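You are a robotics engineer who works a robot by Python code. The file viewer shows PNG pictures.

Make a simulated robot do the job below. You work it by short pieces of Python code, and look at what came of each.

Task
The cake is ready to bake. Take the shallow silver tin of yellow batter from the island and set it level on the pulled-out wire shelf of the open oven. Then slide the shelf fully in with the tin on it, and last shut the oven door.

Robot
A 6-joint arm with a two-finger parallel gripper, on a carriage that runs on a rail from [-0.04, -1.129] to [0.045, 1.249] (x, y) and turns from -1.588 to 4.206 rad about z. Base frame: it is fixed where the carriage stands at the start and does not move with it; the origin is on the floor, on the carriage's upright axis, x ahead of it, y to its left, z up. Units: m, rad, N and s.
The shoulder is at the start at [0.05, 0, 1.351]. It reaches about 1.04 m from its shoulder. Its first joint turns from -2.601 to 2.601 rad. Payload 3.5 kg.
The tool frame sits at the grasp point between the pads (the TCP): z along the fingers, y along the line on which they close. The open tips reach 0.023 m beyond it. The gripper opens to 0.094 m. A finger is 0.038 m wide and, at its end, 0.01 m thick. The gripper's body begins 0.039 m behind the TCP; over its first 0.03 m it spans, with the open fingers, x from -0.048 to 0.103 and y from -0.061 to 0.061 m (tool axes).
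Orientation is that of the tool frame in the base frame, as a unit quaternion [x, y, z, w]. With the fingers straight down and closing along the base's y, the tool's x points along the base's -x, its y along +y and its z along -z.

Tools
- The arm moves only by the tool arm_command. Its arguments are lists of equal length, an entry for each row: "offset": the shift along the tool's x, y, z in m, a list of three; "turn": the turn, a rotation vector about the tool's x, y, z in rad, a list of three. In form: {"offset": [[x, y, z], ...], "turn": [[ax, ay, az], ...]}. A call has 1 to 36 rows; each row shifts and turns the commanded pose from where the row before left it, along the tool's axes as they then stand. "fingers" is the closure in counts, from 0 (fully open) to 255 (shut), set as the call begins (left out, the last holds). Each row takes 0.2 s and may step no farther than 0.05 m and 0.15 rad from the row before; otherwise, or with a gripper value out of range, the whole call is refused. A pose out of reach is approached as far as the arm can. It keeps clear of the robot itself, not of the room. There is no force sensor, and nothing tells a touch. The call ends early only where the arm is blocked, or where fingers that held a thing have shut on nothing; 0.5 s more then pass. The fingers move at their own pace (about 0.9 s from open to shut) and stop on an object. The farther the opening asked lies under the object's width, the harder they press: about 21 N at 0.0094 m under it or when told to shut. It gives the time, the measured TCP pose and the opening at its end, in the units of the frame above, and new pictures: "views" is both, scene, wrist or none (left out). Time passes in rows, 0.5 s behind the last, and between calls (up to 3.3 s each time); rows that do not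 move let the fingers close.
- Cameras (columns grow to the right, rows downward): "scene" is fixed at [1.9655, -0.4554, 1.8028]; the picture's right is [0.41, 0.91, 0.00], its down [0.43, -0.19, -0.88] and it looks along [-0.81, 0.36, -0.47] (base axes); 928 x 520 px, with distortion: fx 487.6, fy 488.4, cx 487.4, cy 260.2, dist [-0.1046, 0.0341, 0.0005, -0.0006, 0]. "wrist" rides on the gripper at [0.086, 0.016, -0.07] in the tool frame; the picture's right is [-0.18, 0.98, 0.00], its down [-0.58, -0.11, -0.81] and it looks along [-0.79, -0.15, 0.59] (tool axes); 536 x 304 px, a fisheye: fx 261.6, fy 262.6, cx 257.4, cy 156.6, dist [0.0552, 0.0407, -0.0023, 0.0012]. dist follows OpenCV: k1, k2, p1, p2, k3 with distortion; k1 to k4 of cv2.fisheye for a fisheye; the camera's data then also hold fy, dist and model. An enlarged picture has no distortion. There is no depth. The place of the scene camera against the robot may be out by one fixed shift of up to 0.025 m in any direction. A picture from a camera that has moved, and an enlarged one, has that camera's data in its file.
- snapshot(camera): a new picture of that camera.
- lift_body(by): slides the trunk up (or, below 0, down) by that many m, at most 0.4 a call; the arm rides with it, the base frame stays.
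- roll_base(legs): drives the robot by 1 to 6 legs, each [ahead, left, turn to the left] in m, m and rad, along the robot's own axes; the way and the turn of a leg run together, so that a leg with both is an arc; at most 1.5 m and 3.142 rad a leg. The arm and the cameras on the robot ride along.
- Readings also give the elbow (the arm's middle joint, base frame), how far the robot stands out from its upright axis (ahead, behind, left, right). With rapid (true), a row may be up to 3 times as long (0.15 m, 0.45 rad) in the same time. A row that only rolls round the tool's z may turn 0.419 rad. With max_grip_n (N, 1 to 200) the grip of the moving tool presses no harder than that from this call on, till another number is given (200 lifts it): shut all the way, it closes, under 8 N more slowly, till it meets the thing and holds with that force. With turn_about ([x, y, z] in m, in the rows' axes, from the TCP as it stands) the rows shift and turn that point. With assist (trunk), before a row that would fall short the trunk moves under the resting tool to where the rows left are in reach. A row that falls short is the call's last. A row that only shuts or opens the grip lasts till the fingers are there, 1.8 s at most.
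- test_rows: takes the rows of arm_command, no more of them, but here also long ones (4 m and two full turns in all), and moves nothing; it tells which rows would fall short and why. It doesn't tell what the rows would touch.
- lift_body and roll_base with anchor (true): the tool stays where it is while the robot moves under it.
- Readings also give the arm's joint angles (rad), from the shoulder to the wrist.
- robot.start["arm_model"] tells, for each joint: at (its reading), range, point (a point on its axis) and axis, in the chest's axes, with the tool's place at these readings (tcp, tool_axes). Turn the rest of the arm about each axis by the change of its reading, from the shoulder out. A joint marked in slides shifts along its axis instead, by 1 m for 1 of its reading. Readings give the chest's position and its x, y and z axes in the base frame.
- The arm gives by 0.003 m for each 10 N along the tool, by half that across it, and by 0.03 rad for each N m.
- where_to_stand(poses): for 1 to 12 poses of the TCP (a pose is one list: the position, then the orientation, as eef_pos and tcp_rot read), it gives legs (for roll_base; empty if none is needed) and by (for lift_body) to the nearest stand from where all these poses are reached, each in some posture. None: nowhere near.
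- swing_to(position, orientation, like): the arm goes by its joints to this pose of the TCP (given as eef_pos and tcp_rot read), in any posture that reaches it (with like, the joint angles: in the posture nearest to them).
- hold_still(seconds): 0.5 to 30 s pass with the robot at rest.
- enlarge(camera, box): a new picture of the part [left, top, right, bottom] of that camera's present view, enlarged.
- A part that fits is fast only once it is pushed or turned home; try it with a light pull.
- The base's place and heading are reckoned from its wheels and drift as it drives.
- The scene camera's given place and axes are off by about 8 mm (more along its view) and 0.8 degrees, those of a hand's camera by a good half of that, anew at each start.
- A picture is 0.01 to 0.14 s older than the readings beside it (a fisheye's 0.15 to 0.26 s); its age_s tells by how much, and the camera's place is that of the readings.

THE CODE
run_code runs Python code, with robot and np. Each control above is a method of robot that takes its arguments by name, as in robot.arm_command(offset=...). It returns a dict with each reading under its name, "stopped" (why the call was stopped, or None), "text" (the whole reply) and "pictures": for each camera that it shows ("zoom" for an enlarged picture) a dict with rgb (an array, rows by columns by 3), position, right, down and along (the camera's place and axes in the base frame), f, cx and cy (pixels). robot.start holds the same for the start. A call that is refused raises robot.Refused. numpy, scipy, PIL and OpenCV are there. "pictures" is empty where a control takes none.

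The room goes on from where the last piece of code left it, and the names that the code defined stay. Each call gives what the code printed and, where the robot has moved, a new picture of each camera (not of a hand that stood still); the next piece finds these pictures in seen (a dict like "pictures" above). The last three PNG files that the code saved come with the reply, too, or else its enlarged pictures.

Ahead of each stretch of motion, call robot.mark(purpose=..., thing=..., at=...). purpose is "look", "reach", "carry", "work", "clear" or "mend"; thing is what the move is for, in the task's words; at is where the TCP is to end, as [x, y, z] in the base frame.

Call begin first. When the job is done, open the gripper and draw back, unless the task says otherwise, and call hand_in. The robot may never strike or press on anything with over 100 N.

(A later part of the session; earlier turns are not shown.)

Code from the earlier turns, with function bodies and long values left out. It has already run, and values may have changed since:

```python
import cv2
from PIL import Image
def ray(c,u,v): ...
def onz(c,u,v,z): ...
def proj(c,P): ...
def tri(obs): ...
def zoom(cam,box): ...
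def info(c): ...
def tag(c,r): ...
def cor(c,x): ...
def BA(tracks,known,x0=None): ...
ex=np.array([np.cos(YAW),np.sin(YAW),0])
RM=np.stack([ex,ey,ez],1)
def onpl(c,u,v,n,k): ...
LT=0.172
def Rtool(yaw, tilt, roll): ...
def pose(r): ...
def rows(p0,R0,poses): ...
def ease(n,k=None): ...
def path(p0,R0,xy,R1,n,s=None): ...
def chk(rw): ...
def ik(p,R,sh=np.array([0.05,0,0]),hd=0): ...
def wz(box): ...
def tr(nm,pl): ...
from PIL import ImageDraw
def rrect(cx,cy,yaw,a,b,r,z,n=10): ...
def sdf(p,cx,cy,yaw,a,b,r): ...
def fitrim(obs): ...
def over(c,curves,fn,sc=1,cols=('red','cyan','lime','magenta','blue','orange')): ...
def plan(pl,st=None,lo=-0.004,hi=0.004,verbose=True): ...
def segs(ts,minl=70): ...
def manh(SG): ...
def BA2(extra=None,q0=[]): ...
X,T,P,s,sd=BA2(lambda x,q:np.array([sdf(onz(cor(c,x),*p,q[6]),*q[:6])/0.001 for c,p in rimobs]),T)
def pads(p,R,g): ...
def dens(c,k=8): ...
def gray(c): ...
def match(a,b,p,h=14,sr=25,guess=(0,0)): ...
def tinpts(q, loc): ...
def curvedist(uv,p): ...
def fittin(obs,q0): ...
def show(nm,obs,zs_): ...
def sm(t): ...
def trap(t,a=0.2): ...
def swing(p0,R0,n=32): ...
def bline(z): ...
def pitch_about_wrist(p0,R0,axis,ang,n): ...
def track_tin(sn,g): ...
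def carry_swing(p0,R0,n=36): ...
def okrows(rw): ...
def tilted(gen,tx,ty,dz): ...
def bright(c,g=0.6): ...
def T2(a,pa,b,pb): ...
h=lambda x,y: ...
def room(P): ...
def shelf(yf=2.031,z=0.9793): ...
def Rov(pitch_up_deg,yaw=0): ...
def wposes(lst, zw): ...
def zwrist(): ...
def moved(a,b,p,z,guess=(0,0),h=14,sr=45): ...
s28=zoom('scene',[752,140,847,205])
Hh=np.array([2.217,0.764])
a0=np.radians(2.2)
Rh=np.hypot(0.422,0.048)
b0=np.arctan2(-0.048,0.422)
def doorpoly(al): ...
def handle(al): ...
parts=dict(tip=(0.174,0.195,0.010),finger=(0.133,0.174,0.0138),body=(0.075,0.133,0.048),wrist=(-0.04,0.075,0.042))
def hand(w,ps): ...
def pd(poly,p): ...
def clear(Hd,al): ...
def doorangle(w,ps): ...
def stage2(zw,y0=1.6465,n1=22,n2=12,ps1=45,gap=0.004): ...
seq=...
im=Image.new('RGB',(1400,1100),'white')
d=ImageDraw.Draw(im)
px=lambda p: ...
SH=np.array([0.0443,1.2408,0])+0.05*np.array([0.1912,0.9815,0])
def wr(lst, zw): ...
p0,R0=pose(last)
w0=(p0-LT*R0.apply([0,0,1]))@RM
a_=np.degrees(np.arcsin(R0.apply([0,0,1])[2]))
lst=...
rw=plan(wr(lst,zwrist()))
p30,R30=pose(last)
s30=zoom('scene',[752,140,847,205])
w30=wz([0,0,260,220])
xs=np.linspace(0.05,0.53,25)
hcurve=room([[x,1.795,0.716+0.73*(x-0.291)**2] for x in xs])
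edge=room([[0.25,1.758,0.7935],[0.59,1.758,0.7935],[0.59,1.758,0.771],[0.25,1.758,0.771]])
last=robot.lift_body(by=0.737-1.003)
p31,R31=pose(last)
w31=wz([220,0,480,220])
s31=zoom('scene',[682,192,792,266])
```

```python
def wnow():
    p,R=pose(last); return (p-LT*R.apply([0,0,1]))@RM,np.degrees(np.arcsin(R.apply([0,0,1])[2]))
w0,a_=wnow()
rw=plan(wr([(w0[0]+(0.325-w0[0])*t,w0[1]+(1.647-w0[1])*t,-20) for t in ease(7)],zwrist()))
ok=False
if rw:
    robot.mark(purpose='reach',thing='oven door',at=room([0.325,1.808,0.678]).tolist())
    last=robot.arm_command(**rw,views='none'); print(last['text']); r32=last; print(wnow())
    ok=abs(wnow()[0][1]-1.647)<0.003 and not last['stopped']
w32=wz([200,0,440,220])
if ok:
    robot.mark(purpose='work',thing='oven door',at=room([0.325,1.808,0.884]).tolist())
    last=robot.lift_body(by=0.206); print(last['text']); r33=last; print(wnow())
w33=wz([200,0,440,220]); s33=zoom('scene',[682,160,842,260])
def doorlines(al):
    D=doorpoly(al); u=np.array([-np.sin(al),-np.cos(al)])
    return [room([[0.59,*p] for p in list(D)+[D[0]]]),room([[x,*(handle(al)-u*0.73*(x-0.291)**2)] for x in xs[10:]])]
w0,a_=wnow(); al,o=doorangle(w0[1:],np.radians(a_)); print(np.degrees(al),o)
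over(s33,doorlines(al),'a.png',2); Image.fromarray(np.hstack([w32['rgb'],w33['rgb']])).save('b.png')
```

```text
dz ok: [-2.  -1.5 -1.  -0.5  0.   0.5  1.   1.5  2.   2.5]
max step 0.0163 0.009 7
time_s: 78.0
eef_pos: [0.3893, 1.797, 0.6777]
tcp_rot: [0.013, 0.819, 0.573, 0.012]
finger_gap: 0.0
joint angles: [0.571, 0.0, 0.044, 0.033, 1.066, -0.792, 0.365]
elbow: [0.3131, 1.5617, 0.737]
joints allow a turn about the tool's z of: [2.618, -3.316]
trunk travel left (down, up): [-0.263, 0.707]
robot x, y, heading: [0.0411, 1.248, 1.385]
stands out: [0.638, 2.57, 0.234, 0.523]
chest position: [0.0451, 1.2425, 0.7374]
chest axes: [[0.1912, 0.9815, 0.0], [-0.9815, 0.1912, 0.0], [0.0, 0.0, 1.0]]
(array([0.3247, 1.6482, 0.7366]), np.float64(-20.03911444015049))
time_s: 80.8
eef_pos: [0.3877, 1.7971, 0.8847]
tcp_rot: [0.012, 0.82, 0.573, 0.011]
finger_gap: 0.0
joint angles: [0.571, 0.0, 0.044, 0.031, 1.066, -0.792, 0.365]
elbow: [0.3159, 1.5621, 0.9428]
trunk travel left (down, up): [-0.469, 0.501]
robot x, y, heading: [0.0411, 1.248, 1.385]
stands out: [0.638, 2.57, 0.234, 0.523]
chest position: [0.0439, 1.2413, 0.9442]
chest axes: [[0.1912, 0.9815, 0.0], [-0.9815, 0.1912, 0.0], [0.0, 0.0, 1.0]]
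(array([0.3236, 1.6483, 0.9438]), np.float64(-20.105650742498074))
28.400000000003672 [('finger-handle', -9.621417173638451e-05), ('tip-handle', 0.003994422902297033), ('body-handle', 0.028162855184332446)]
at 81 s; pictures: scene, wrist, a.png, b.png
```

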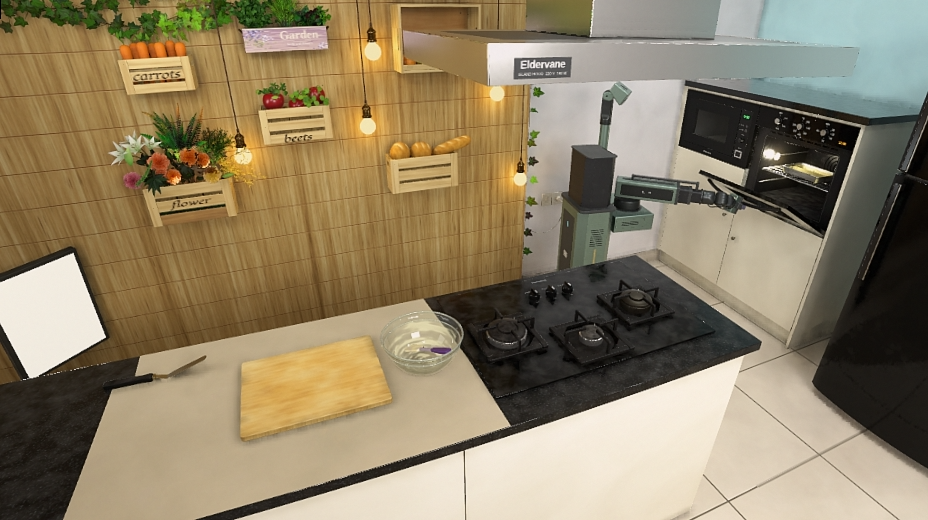

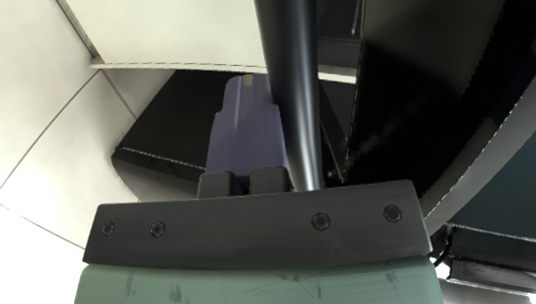

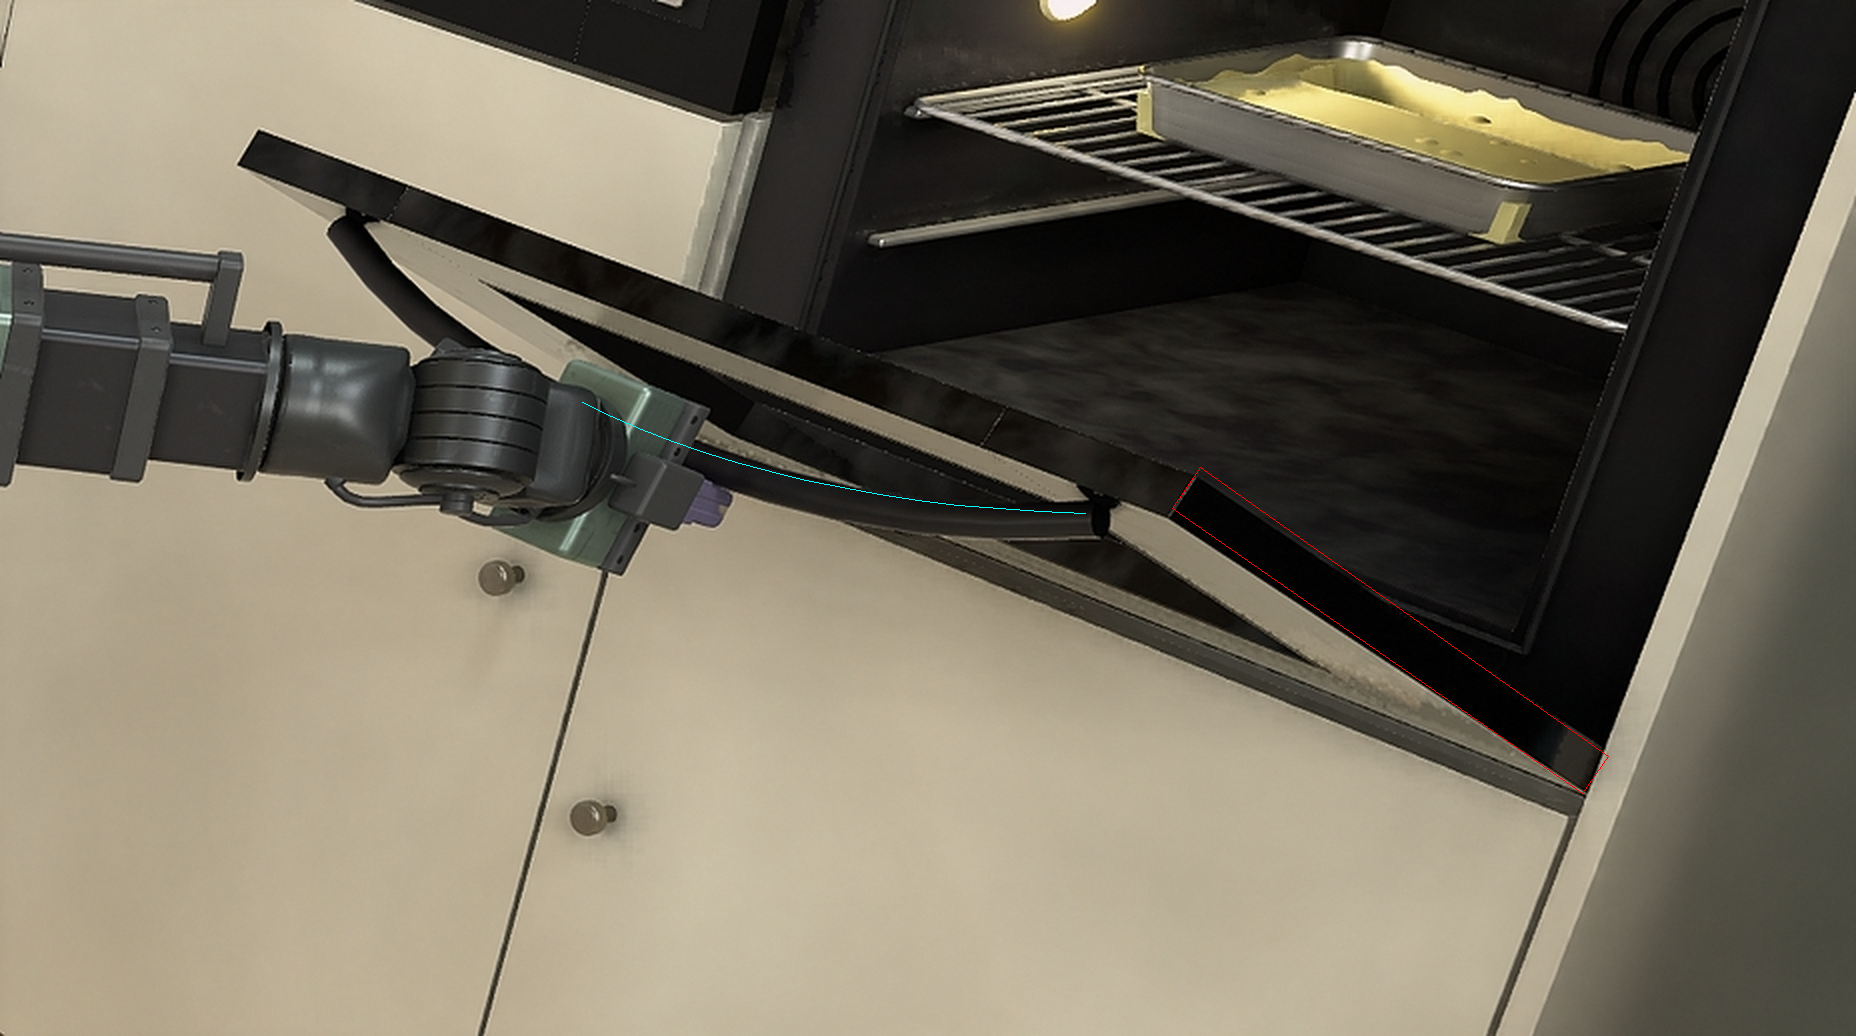

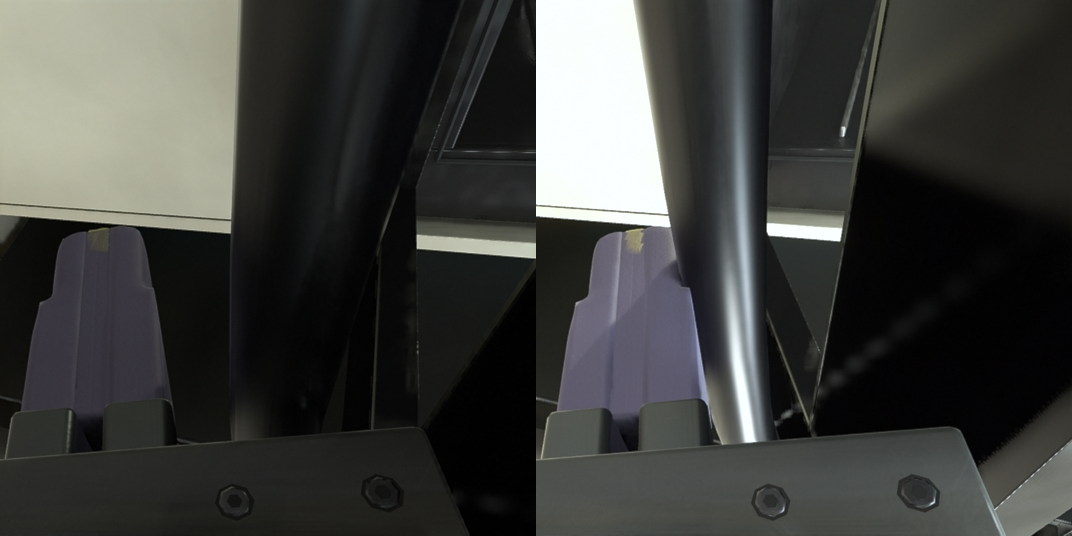

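```python
w0,a_=wnow()
rw=plan(wr([(0.325,w0[1]+0.026*t,-20) for t in ease(3)],zwrist()))
robot.mark(purpose='work',thing='oven door',at=room([0.325,1.836,0.951]).tolist())
if rw:
    last=robot.arm_command(**rw,views='none'); print(last['stopped'],wnow())
    if abs(wnow()[0][1]-w0[1]-0.026)<0.004:
        last=robot.lift_body(by=0.066); print(last['text']); r34=last; print(wnow())
w34=wz([200,0,440,220]); s34=zoom('scene',[682,150,842,250])
w0,a_=wnow(); al,o=doorangle(w0[1:],np.radians(a_)); print(np.degrees(al),o)
over(s34,doorlines(al),'a.png',2); Image.fromarray(w34['rgb']).save('b.png')
def stage2(w0,a_,al0,n=28,ps1=45,gap=0.003):
    ps=np.radians(a_); A0=(handle(al0)-w0[1:])@[np.cos(ps),np.sin(ps)]; zw=w0[2]; out=[]
    for t in np.linspace(0,1,41):
        ps=np.radians(a_+(ps1-a_)*float(trap(t,0.15)))
        al_=A0+(0.145-A0)*float(sm(t/0.5)); b=0.0238+0.009*float(sm((t-0.45)/0.45))
        f=np.array([np.cos(ps),np.sin(ps)]);nn=np.array([-f[1],f[0]]); d=al_*f+b*nn
        dz=zw+d[1]-Hh[1]; out.append([Hh[0]-np.sqrt(Rh**2-dz**2)-d[0],ps])
    out[0][0]=w0[1]; y1=out[-1][0]; y2=2.206-gap-0.195*np.cos(ps)-0.010*np.sin(ps)
    out+=[[y1+(y2-y1)*t,ps] for t in np.linspace(0,1,40)[1:]]
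    Q=np.array(out); s_=np.r_[0,np.cumsum(np.hypot(np.diff(Q[:,0]),0.15*np.diff(Q[:,1])))]
    ss=ease(n,6)*s_[-1]; return np.stack([np.interp(ss,s_,Q[:,0]),np.interp(ss,s_,Q[:,1])],1)
Q=stage2(w0,a_,al)
for y,ps in Q:
    a2,o=doorangle(np.array([y,w0[2]]),ps); tip=np.array([y,w0[2]])+0.195*np.array([np.cos(ps),np.sin(ps)])
    print(round(y,3),round(np.degrees(ps)),round(np.degrees(a2),1),round(np.linalg.norm(tip-Hh),3),[(k,round(v*1000)) for k,v in o])
rw2=plan(wr([(0.325,y,np.degrees(ps)) for y,ps in Q],zwrist()))
```

```text
dz ok: [-3.  -2.5 -2.  -1.5 -1.  -0.5  0.   0.5  1.   1.5  2.   2.5]
max step 0.0111 0.006 3
None (array([0.3271, 1.6747, 0.9424]), np.float64(-19.888122284826192))
time_s: 83.1
eef_pos: [0.3913, 1.8234, 0.95]
tcp_rot: [0.016, 0.818, 0.574, 0.009]
finger_gap: 0.0
joint angles: [0.538, 0.0, 0.054, 0.044, 1.056, -0.766, 0.391]
elbow: [0.3213, 1.5869, 1.0108]
trunk travel left (down, up): [-0.535, 0.435]
robot x, y, heading: [0.0411, 1.248, 1.385]
stands out: [0.665, 2.57, 0.234, 0.523]
chest position: [0.0453, 1.2419, 1.0087]
chest axes: [[0.1912, 0.9815, 0.0], [-0.9815, 0.1912, 0.0], [0.0, 0.0, 1.0]]
(array([0.326 , 1.6745, 1.0085]), np.float64(-19.888122284826192))
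37.90000000000313 [('finger-handle', -0.0003636110259383797), ('tip-handle', 0.003433448012192041), ('body-handle', 0.031238435909439227)]
1.677 -19 38.3 0.399 [('finger-handle', -1), ('tip-handle', 3), ('body-handle', 30)]
1.681 -17 39.2 0.397 [('finger-handle', 0), ('tip-handle', 4), ('body-handle', 28)]
1.687 -15 40.5 0.393 [('finger-handle', 0), ('tip-handle', 5), ('body-handle', 26)]
1.696 -12 42.1 0.389 [('finger-handle', 0), ('tip-handle', 6), ('body-handle', 22)]
1.707 -8 43.9 0.384 [('finger-handle', 0), ('tip-handle', 9), ('body-handle', 18)]
1.721 -4 45.9 0.38 [('finger-handle', -1), ('tip-handle', 12), ('body-handle', 13)]
1.737 0 48.0 0.377 [('finger-handle', 0), ('body-handle', 9), ('tip-handle', 16)]
1.753 5 50.0 0.375 [('finger-handle', 0), ('body-handle', 5), ('tip-handle', 19)]
1.768 9 52.0 0.377 [('finger-handle', 0), ('body-handle', 3), ('tip-door', 16)]
1.784 14 53.9 0.379 [('finger-handle', 0), ('body-handle', 1), ('tip-door', 11)]
1.8 18 55.8 0.382 [('body-handle', -1), ('finger-handle', 0), ('tip-door', 7)]
1.816 22 57.9 0.385 [('body-handle', 0), ('finger-handle', 2), ('tip-door', 5)]
1.833 25 59.8 0.388 [('body-handle', 0), ('tip-door', 3), ('finger-handle', 4)]
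1.85 29 61.6 0.391 [('body-handle', -1), ('tip-door', 0), ('finger-handle', 5)]
1.868 32 63.8 0.395 [('tip-door', 0), ('body-handle', 3), ('finger-handle', 7)]
1.885 36 65.9 0.398 [('tip-door', -1), ('body-handle', 6), ('finger-handle', 8)]
1.902 39 67.9 0.403 [('tip-door', 0), ('finger-handle', 8), ('body-handle', 9)]
1.919 43 76.7 0.407 [('tip-handle', 0), ('finger-handle', 19), ('tip-door', 48)]
1.937 45 78.6 0.408 [('tip-handle', 0), ('finger-handle', 20), ('tip-door', 47)]
1.956 45 74.4 0.402 [('tip-door', -1), ('finger-door', 16), ('finger-handle', 16)]
1.976 45 77.2 0.396 [('tip-door', 0), ('finger-door', 15), ('finger-handle', 22)]
1.995 45 80.0 0.391 [('tip-door', -1), ('finger-door', 14), ('finger-handle', 27)]
2.013 45 82.7 0.388 [('tip-door', 0), ('finger-door', 14), ('body-door', 25)]
2.028 45 84.9 0.386 [('tip-door', -1), ('finger-door', 13), ('body-door', 23)]
2.04 45 86.8 0.384 [('tip-door', 0), ('finger-door', 13), ('body-door', 21)]
2.049 45 88.1 0.384 [('tip-door', 0), ('finger-door', 12), ('body-door', 19)]
2.055 45 89.0 0.383 [('tip-door', -1), ('finger-door', 12), ('body-door', 18)]
2.058 45 89.5 0.383 [('tip-door', 0), ('finger-door', 12), ('body-door', 17)]
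dz ok: [-2.  -1.5 -1.  -0.5  0.   0.5  1.   1.5]
max step 0.0208 0.078 28
at 83 s; pictures: scene, wrist, a.png, b.png
```

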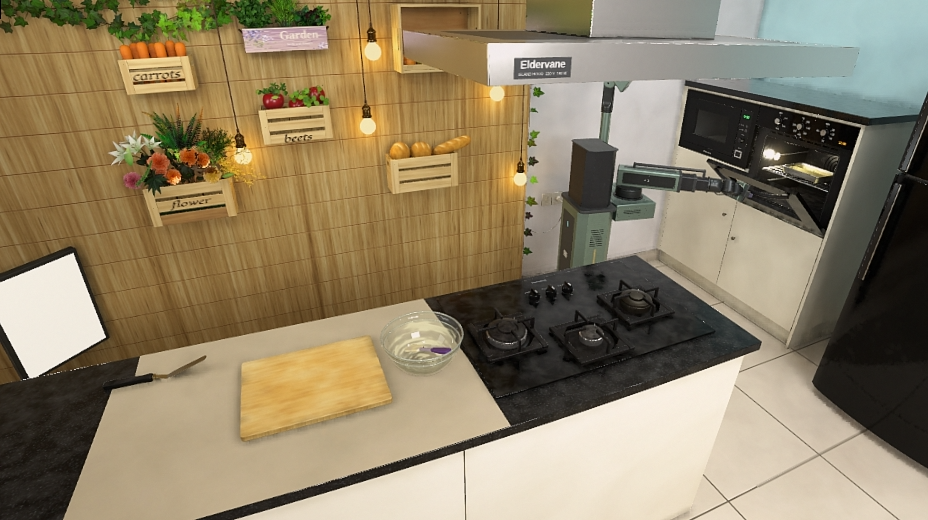

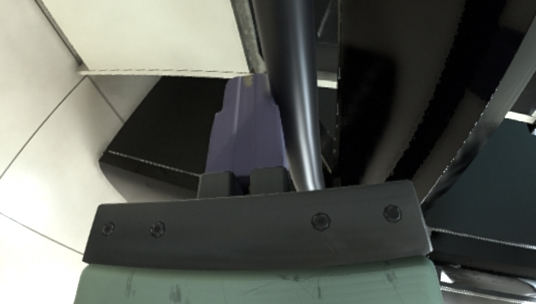

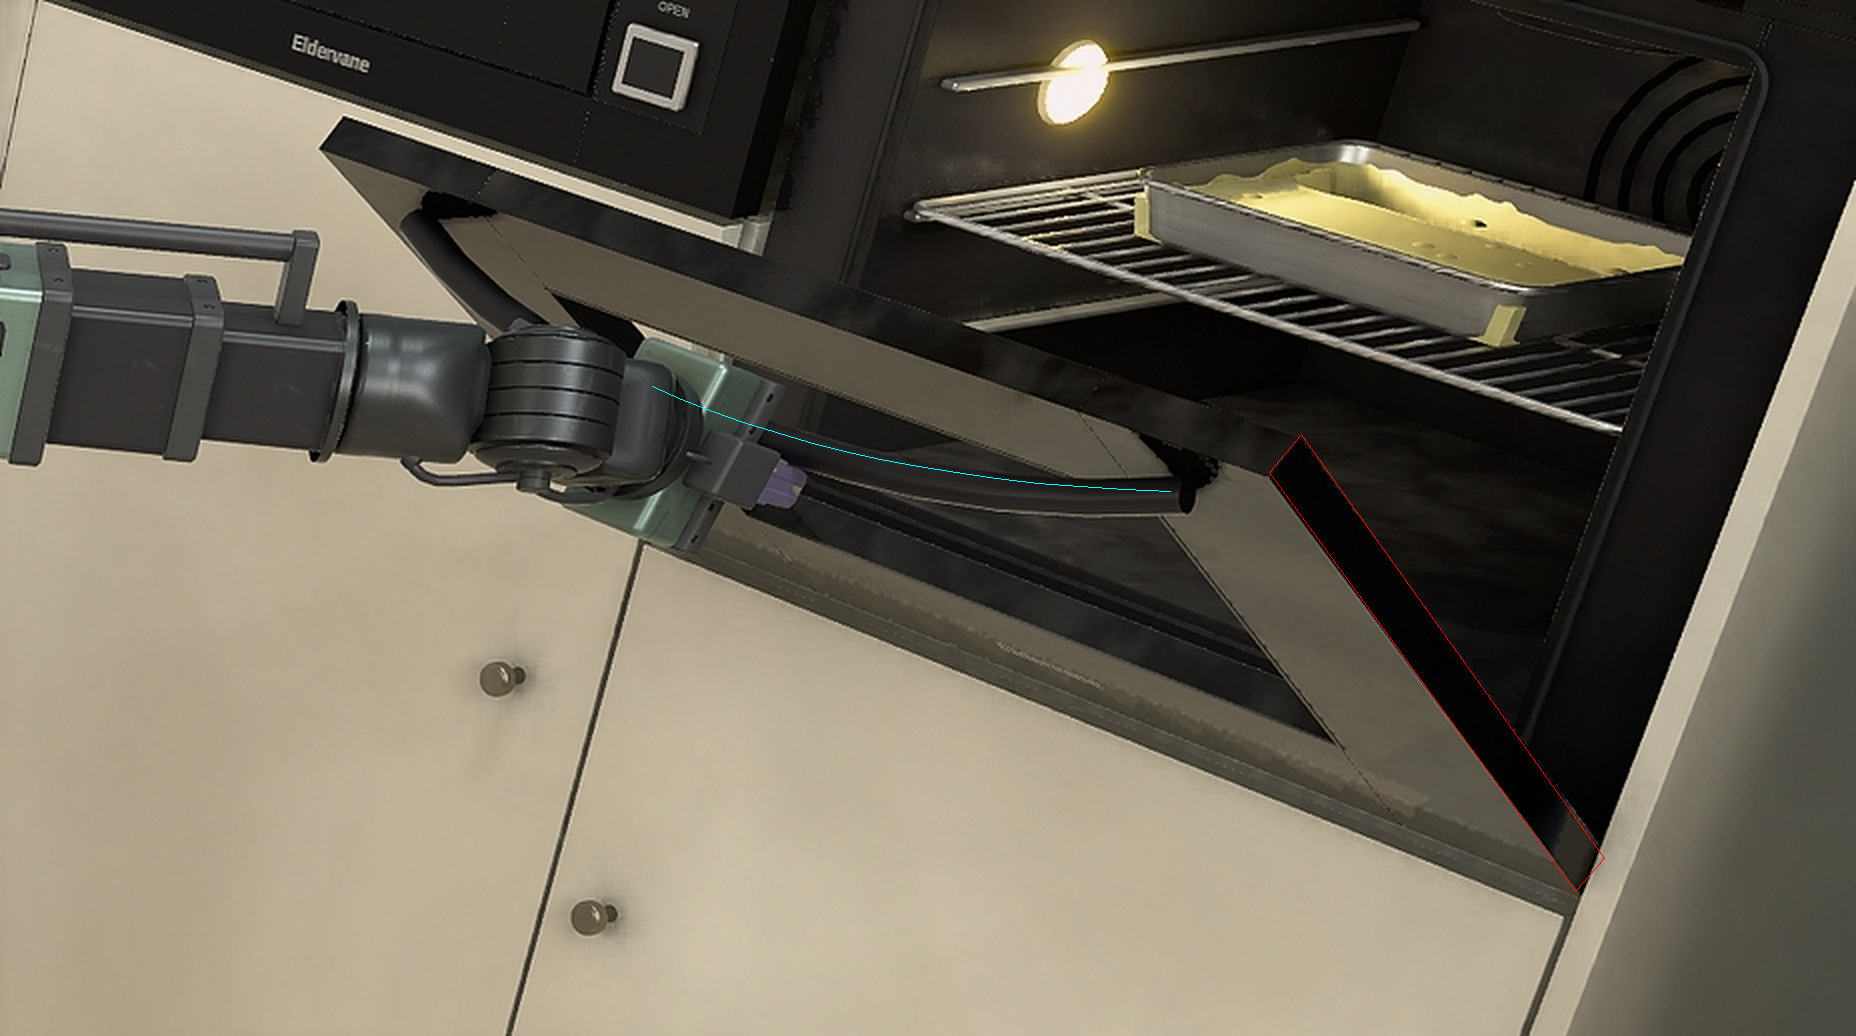

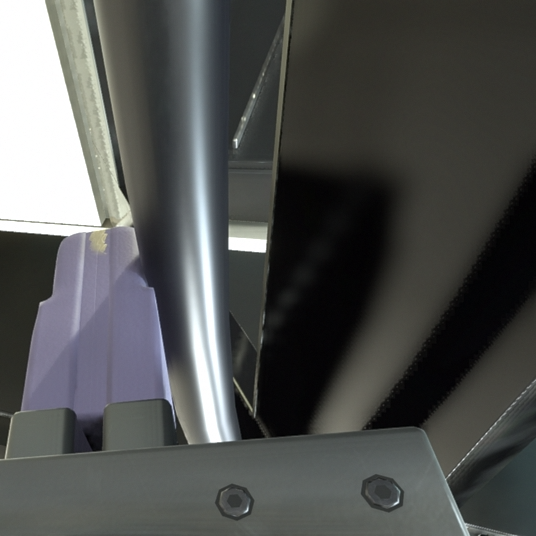

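```python
Q=stage2(w0,a_,al,gap=-0.002)
pl=wr([(0.325,y,np.degrees(ps)) for y,ps in Q],zwrist()); rw=plan(pl)
robot.mark(purpose='work',thing='oven door',at=pl[-1][0].tolist())
if rw: last=robot.arm_command(**rw); print(last['text']); r35=last
print(wnow(),Q[-1])
s35=zoom('scene',[715,105,875,250]); w35=wz([150,0,440,220]); s35b=zoom('scene',[820,135,864,167])
over(s35,doorlines(np.pi/2),'a.png',2); Image.fromarray(bright(w35,0.7)).save('b.png'); Image.fromarray(bright(s35b,0.7)).save('c.png')
```

```text
dz ok: [-2.  -1.5 -1.  -0.5  0.   0.5  1.   1.5]
max step 0.021 0.079 28
time_s: 87.0
eef_pos: [0.3989, 2.0346, 1.1211]
tcp_rot: [0.011, 0.41, 0.912, 0.016]
finger_gap: 0.0
joint angles: [0.312, 0.0, 0.155, 0.145, 2.679, -0.838, -0.92]
elbow: [0.3446, 1.8211, 1.0093]
out of reach, approached as far as the arm can: row 18 (row 18: the arm can't take that pose from this posture; short by 0.005 m and 0.035 rad)
joints allow a turn about the tool's z of: [3.84, -2.094]
trunk travel left (down, up): [-0.535, 0.435]
robot x, y, heading: [0.0411, 1.2481, 1.385]
stands out: [0.872, 2.57, 0.234, 0.523]
chest position: [0.0439, 1.244, 1.0093]
chest axes: [[0.191, 0.9816, -0.0019], [-0.9816, 0.191, 0.0001], [0.0005, 0.0019, 1.0]]
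(array([0.3249, 1.9189, 1.007 ]), np.float64(41.57748739362165)) [2.063  0.7854]
at 87 s; pictures: scene, wrist, a.png, b.png, c.png
```

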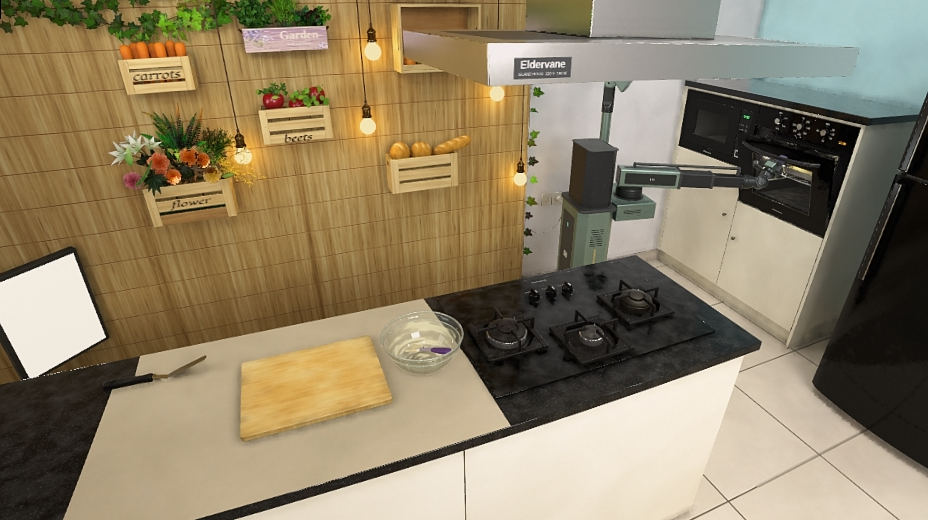

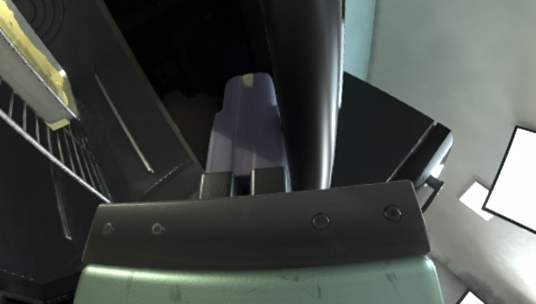

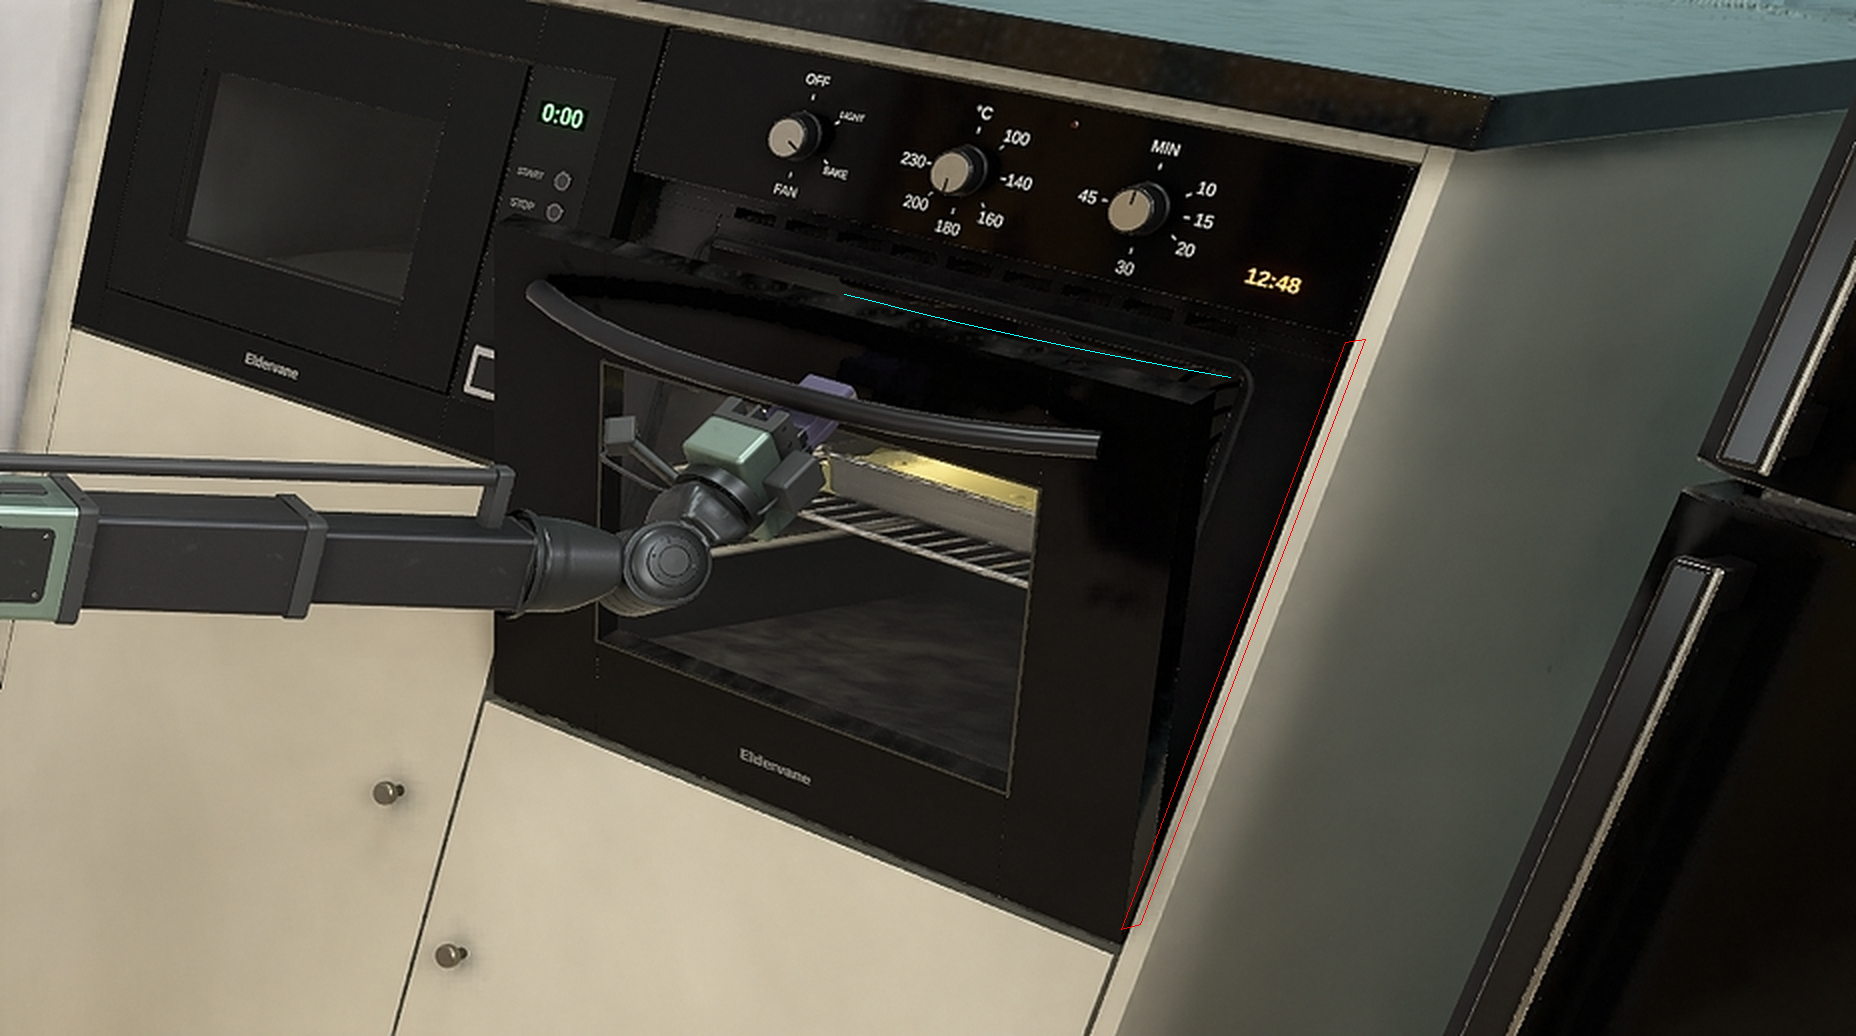

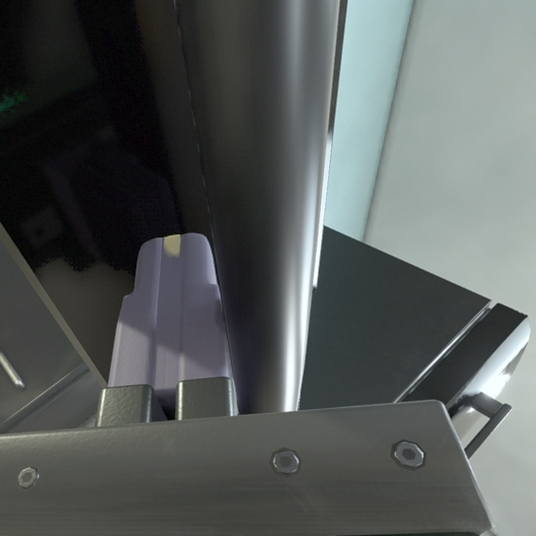

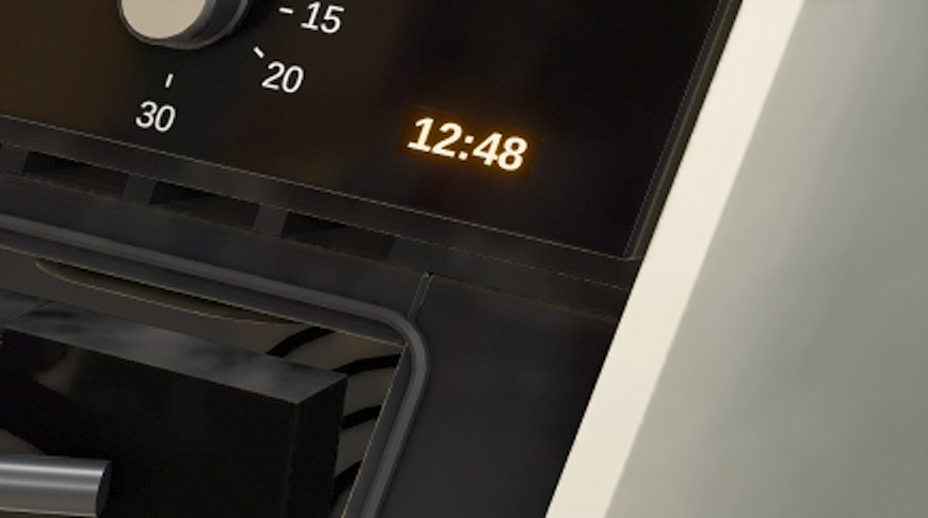

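```python
c1=onpl(cor(s35b,X),297,403,ex,0.59)@RM; c2=onpl(cor(s35b,X),347,377,ex,0.59)@RM; print(c1,c2)
pts=np.array([[1.758,0.771],(onpl(cor(s33,X),*h(1171,516),ex,0.59)@RM)[1:],(onpl(cor(s34,X),*h(1270,476),ex,0.59)@RM)[1:],c1[1:]])
print(pts,np.linalg.norm(pts-Hh,axis=1))
m=(c1+c2)[1:]/2-Hh; al=np.arctan2(m[1],-m[0]); print(np.degrees(al),np.hypot(*m))
w0,a_=wnow(); print(sorted([(round(v*1000,1),k) for k,v in clear(hand(w0[1:],np.radians(a_)),al).items()]))
over(s35,doorlines(al),'a.png',2); over(w35,doorlines(al)[1:],'b.png',1)
```

```text
[0.59   2.0586 1.1923] [0.59  2.08  1.199]
[[1.758  0.771 ]
 [1.8085 0.9688]
 [1.8487 1.0353]
 [2.0586 1.1923]] [0.4591 0.4569 0.4575 0.4567]
71.11053453049753 0.4562077517819344
[(8.6, 'tip-door'), (8.7, 'finger-handle'), (14.4, 'tip-handle'), (21.5, 'body-handle'), (26.5, 'finger-door'), (51.2, 'body-door'), (79.5, 'wrist-handle'), (107.0, 'wrist-door')]
at 87 s; pictures: a.png, b.png
```

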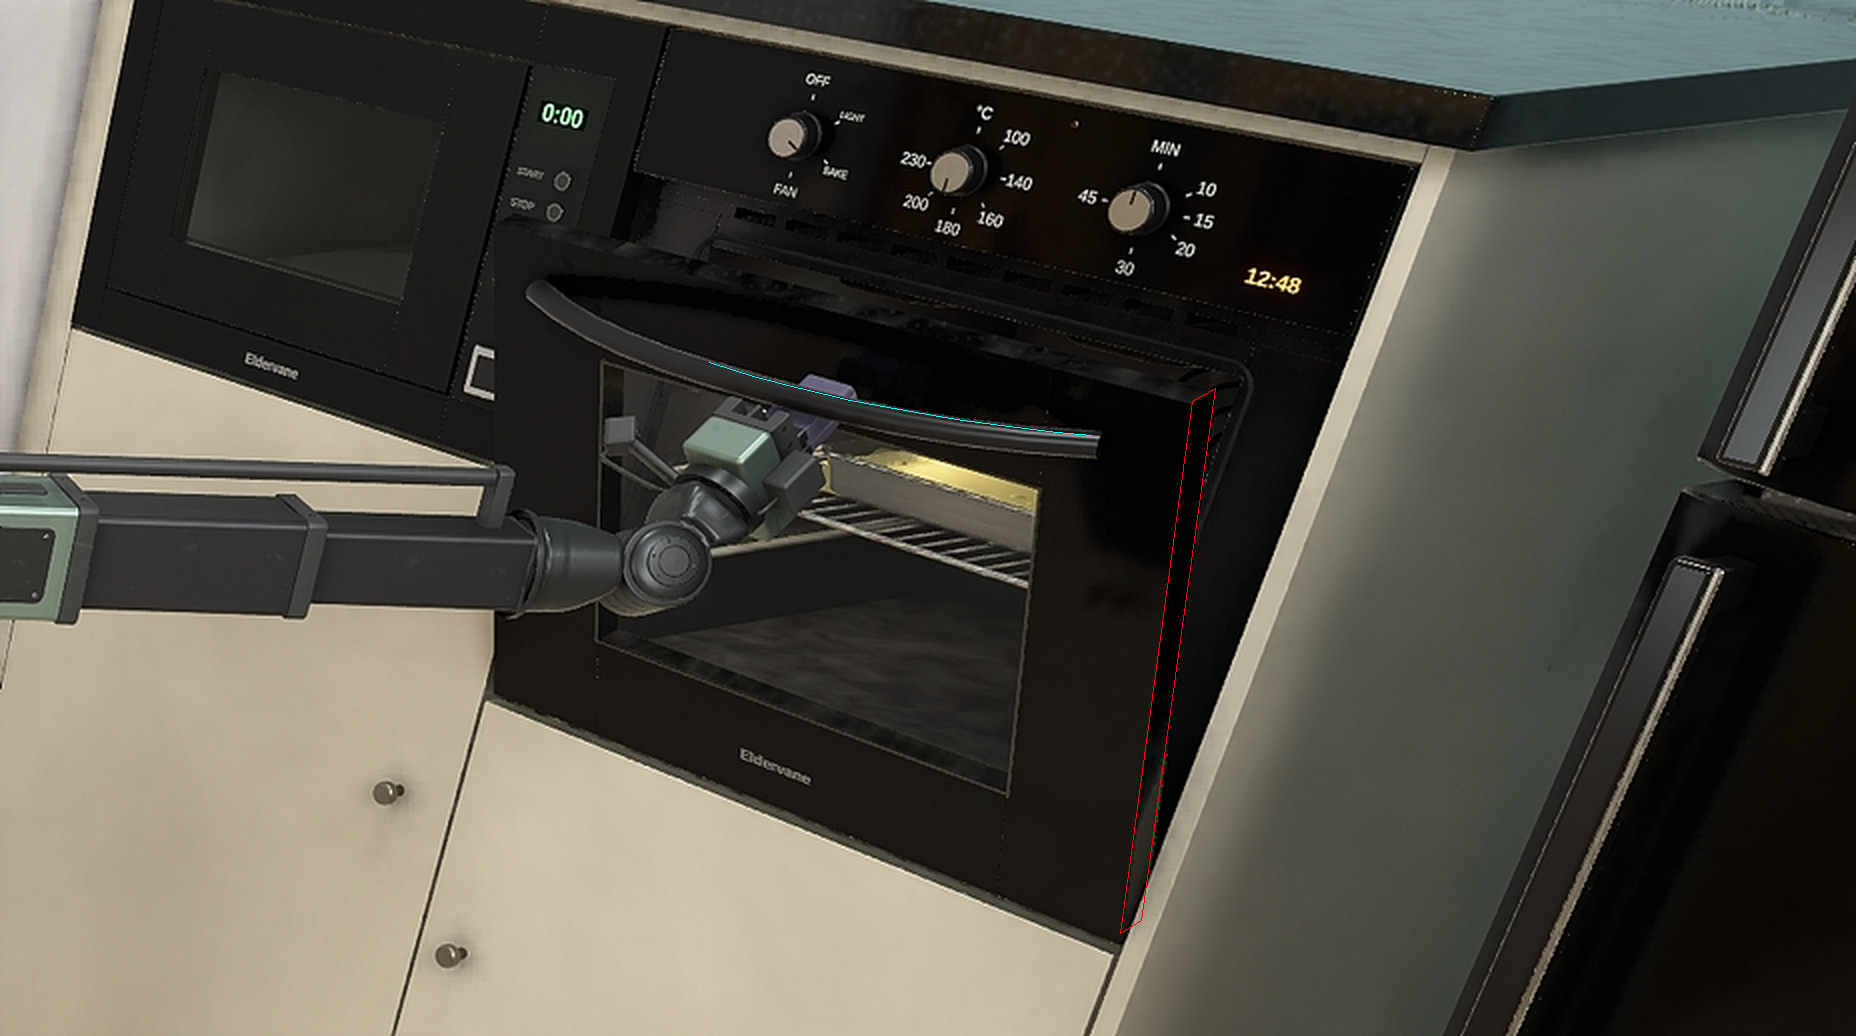

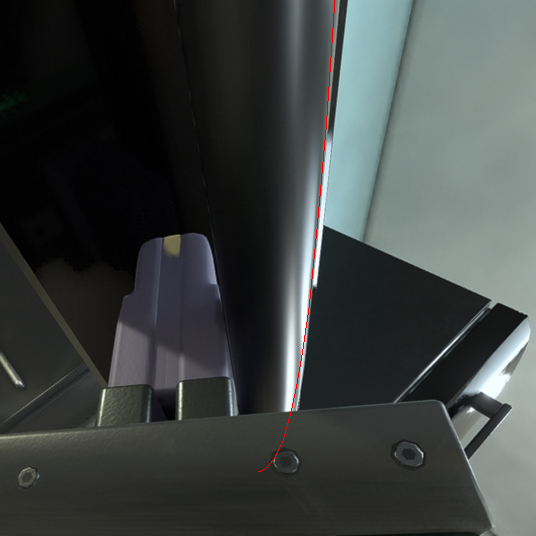

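```python
Rh=0.415
w0,a_=wnow(); PS=44.0; y2=2.206+0.002-0.195*np.cos(np.radians(PS))-0.010*np.sin(np.radians(PS))
lst=[(0.325,w0[1]-0.002,40.0),(0.325,w0[1]-0.004,37.8)]
for t in ease(14,5): lst.append((0.325,w0[1]-0.004+(y2-w0[1]+0.004)*t,37.3+(PS-37.3)*float(sm((t-0.1)/0.7))))
for x,y,a in lst:
    Hd=hand(np.array([y,1.0085]),np.radians(a)); a2=al
    while clear(Hd,a2)['tip-door']<0 or (Hd['tip'][1]-Hh)@[-np.sin(a2),-np.cos(a2)]<0.011: a2+=0.001
    o=clear(Hd,a2); print(round(y,3),round(a,1),round(np.degrees(a2),1),round(o['finger-handle']*1000),round(o['body-handle']*1000),round(np.linalg.norm(Hd['tip'][1]-Hh),3))
pl=wr(lst,zwrist()); rw=plan(pl,lo=-0.006,hi=0.006)
robot.mark(purpose='work',thing='oven door',at=pl[-1][0].tolist())
if rw: last=robot.arm_command(**rw); print(last['text']); r36=last
print(wnow(),y2)
s36=zoom('scene',[715,105,875,250]); w36=wz([150,0,440,220]); s36b=zoom('scene',[820,135,864,167])
Image.fromarray(bright(s36,0.8)).resize((1856,1036),Image.LANCZOS).save('a.png'); Image.fromarray(bright(w36,0.7)).save('b.png'); Image.fromarray(bright(s36b,0.7)).save('c.png')
```

```text
1.917 40.0 71.1 1 19 0.39
1.915 37.8 71.1 6 20 0.383
1.918 37.3 71.1 9 17 0.381
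1.923 37.3 71.2 13 13 0.379
1.932 37.3 72.4 16 15 0.376
1.943 37.6 74.0 20 18 0.373
1.957 38.5 75.9 22 21 0.372
1.972 39.9 78.0 24 24 0.372
1.988 41.4 79.9 24 27 0.374
2.003 42.7 81.9 25 30 0.375
2.019 43.7 84.0 25 33 0.375
2.033 44.0 86.0 27 36 0.375
2.044 44.0 87.7 29 38 0.374
2.052 44.0 89.0 30 40 0.373
2.058 44.0 89.9 30 41 0.373
2.061 44.0 90.4 30 42 0.373
dz ok: [-4.  -3.5 -3.  -2.5 -2.  -1.5 -1.  -0.5  0. ]
max step 0.0136 0.038 16
time_s: 90.8
eef_pos: [0.4031, 2.167, 1.1289]
tcp_rot: [0.004, 0.395, 0.918, 0.02]
finger_gap: 0.0
joint angles: [0.237, 0.0, 0.218, 0.208, 2.752, -0.838, -1.033]
elbow: [0.3569, 1.947, 1.0097]
joints allow a turn about the tool's z of: [4.014, -1.92]
trunk travel left (down, up): [-0.535, 0.435]
robot x, y, heading: [0.0411, 1.248, 1.385]
stands out: [1.002, 2.57, 0.234, 0.523]
chest position: [0.0434, 1.2419, 1.0114]
chest axes: [[0.1912, 0.9815, 0.0], [-0.9815, 0.1912, 0.0], [0.0, 0.0, 1.0]]
(array([0.3259, 2.0551, 1.0106]), np.float64(43.44494038007346)) 2.0607821552293726
at 91 s; pictures: scene, wrist, a.png, b.png, c.png
```

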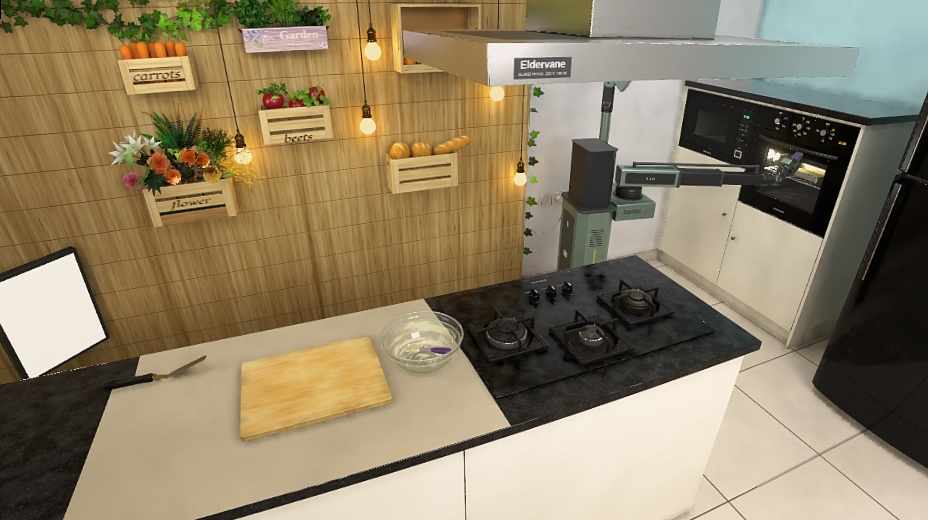

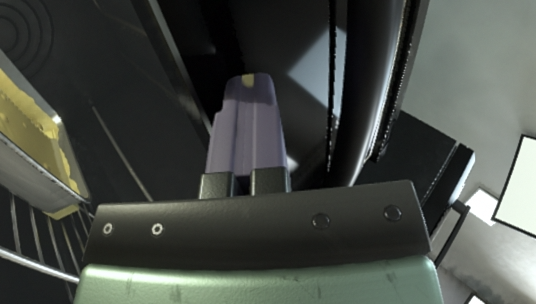

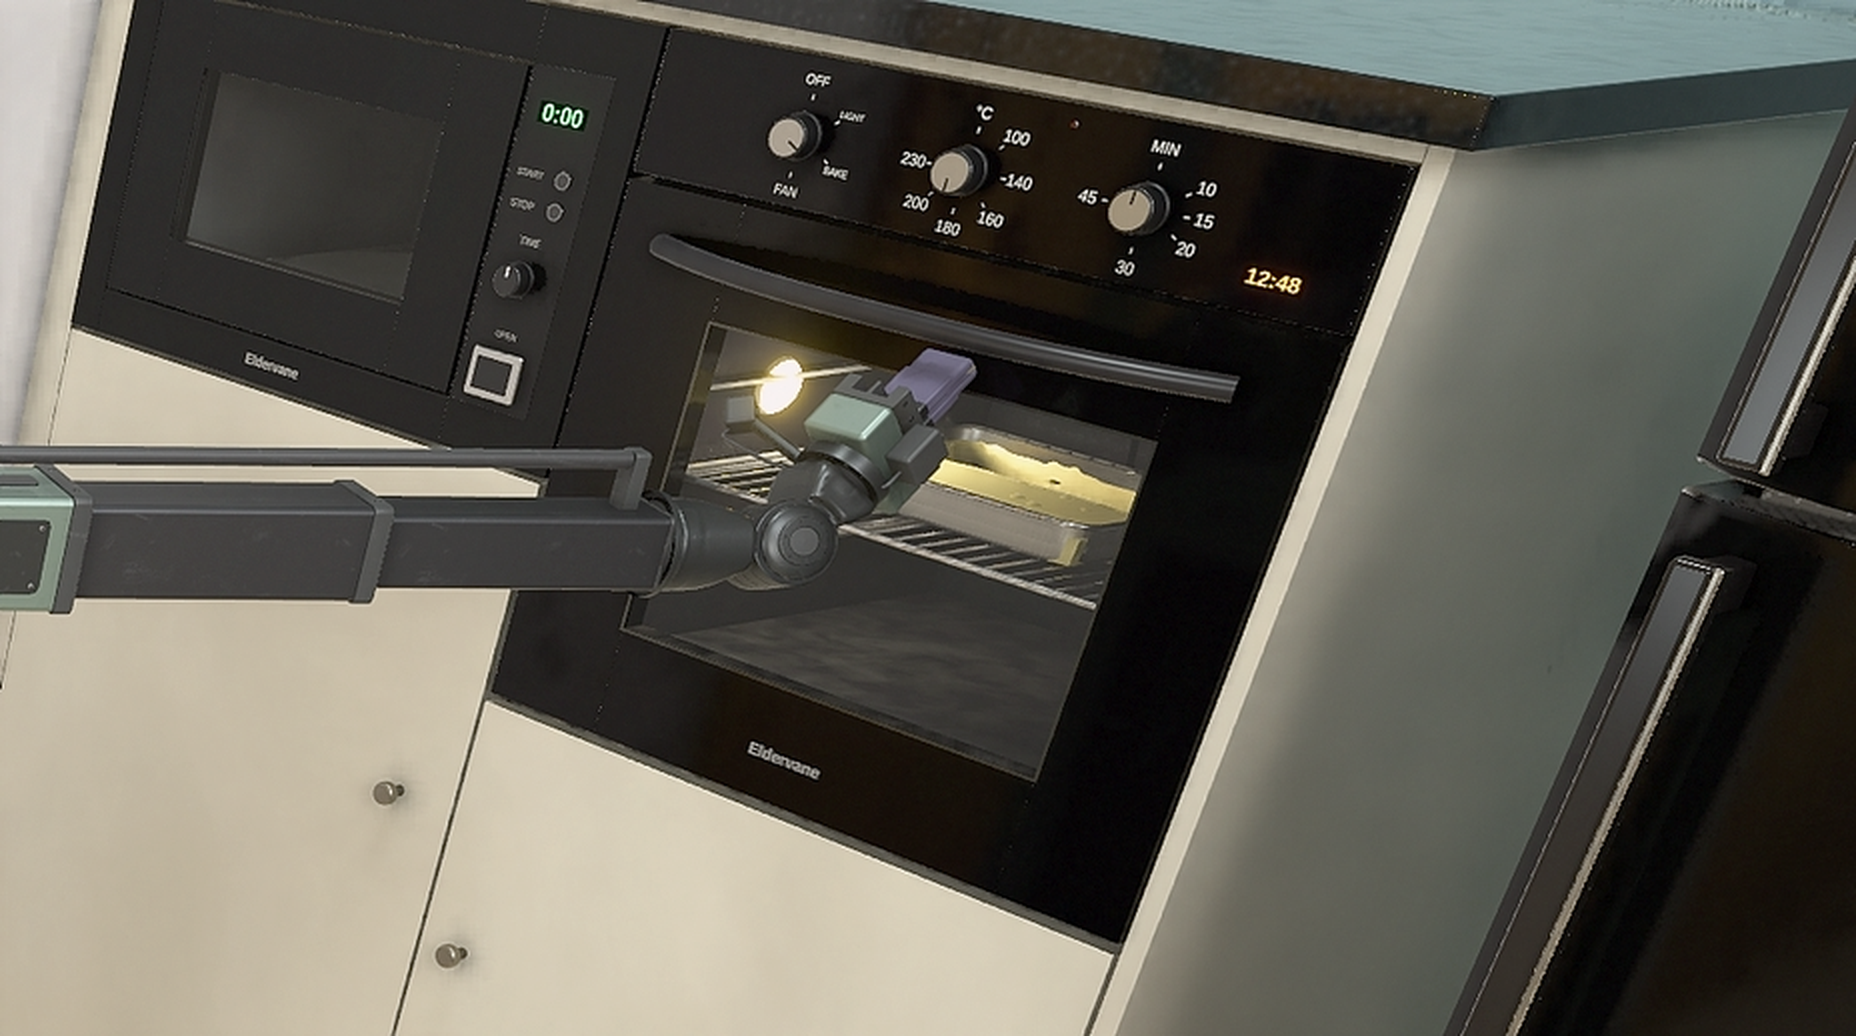

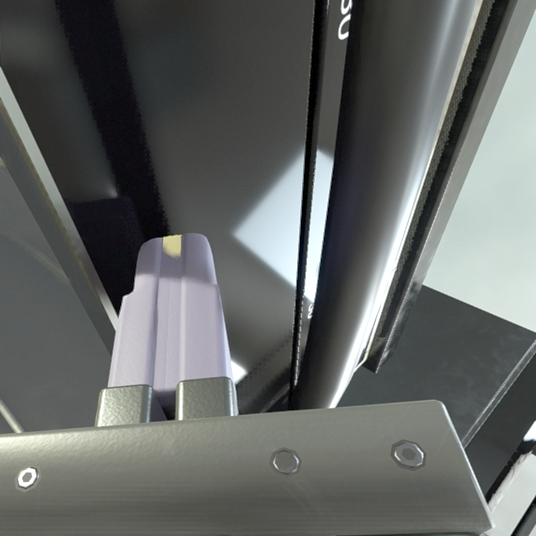

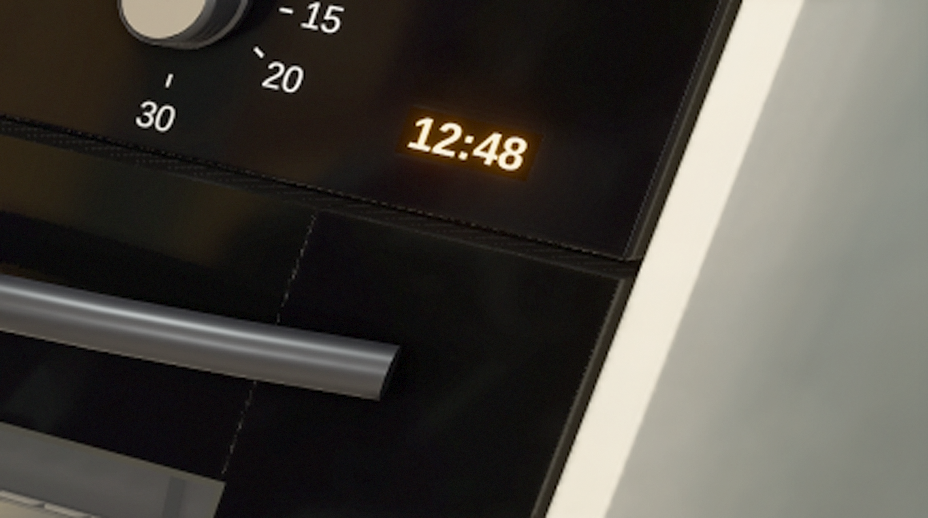

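```python
for nm,p in [('panel',(623,258)),('panel up',(700,55)),('door',(617,279)),('door low',(540,488))]: print(nm,onpl(cor(s36b,X),*p,ex,0.59)@RM)
p0,R0=pose(last); print('tip corner',(p0+R0.apply([0,-0.01,0.023]))@RM)
sl=zoom('scene',[745,118,775,140]); sr_=zoom('scene',[838,142,864,162])
Image.fromarray(np.vstack([bright(sl,0.6),bright(sr_,0.5)])).save('a.png')
```

```text
panel [0.59   2.205  1.2275]
panel up [0.59   2.2049 1.2955]
door [0.59   2.2061 1.2203]
door low [0.59   2.2075 1.148 ]
tip corner [0.3255 2.2036 1.1375]
at 91 s; pictures: a.png
```

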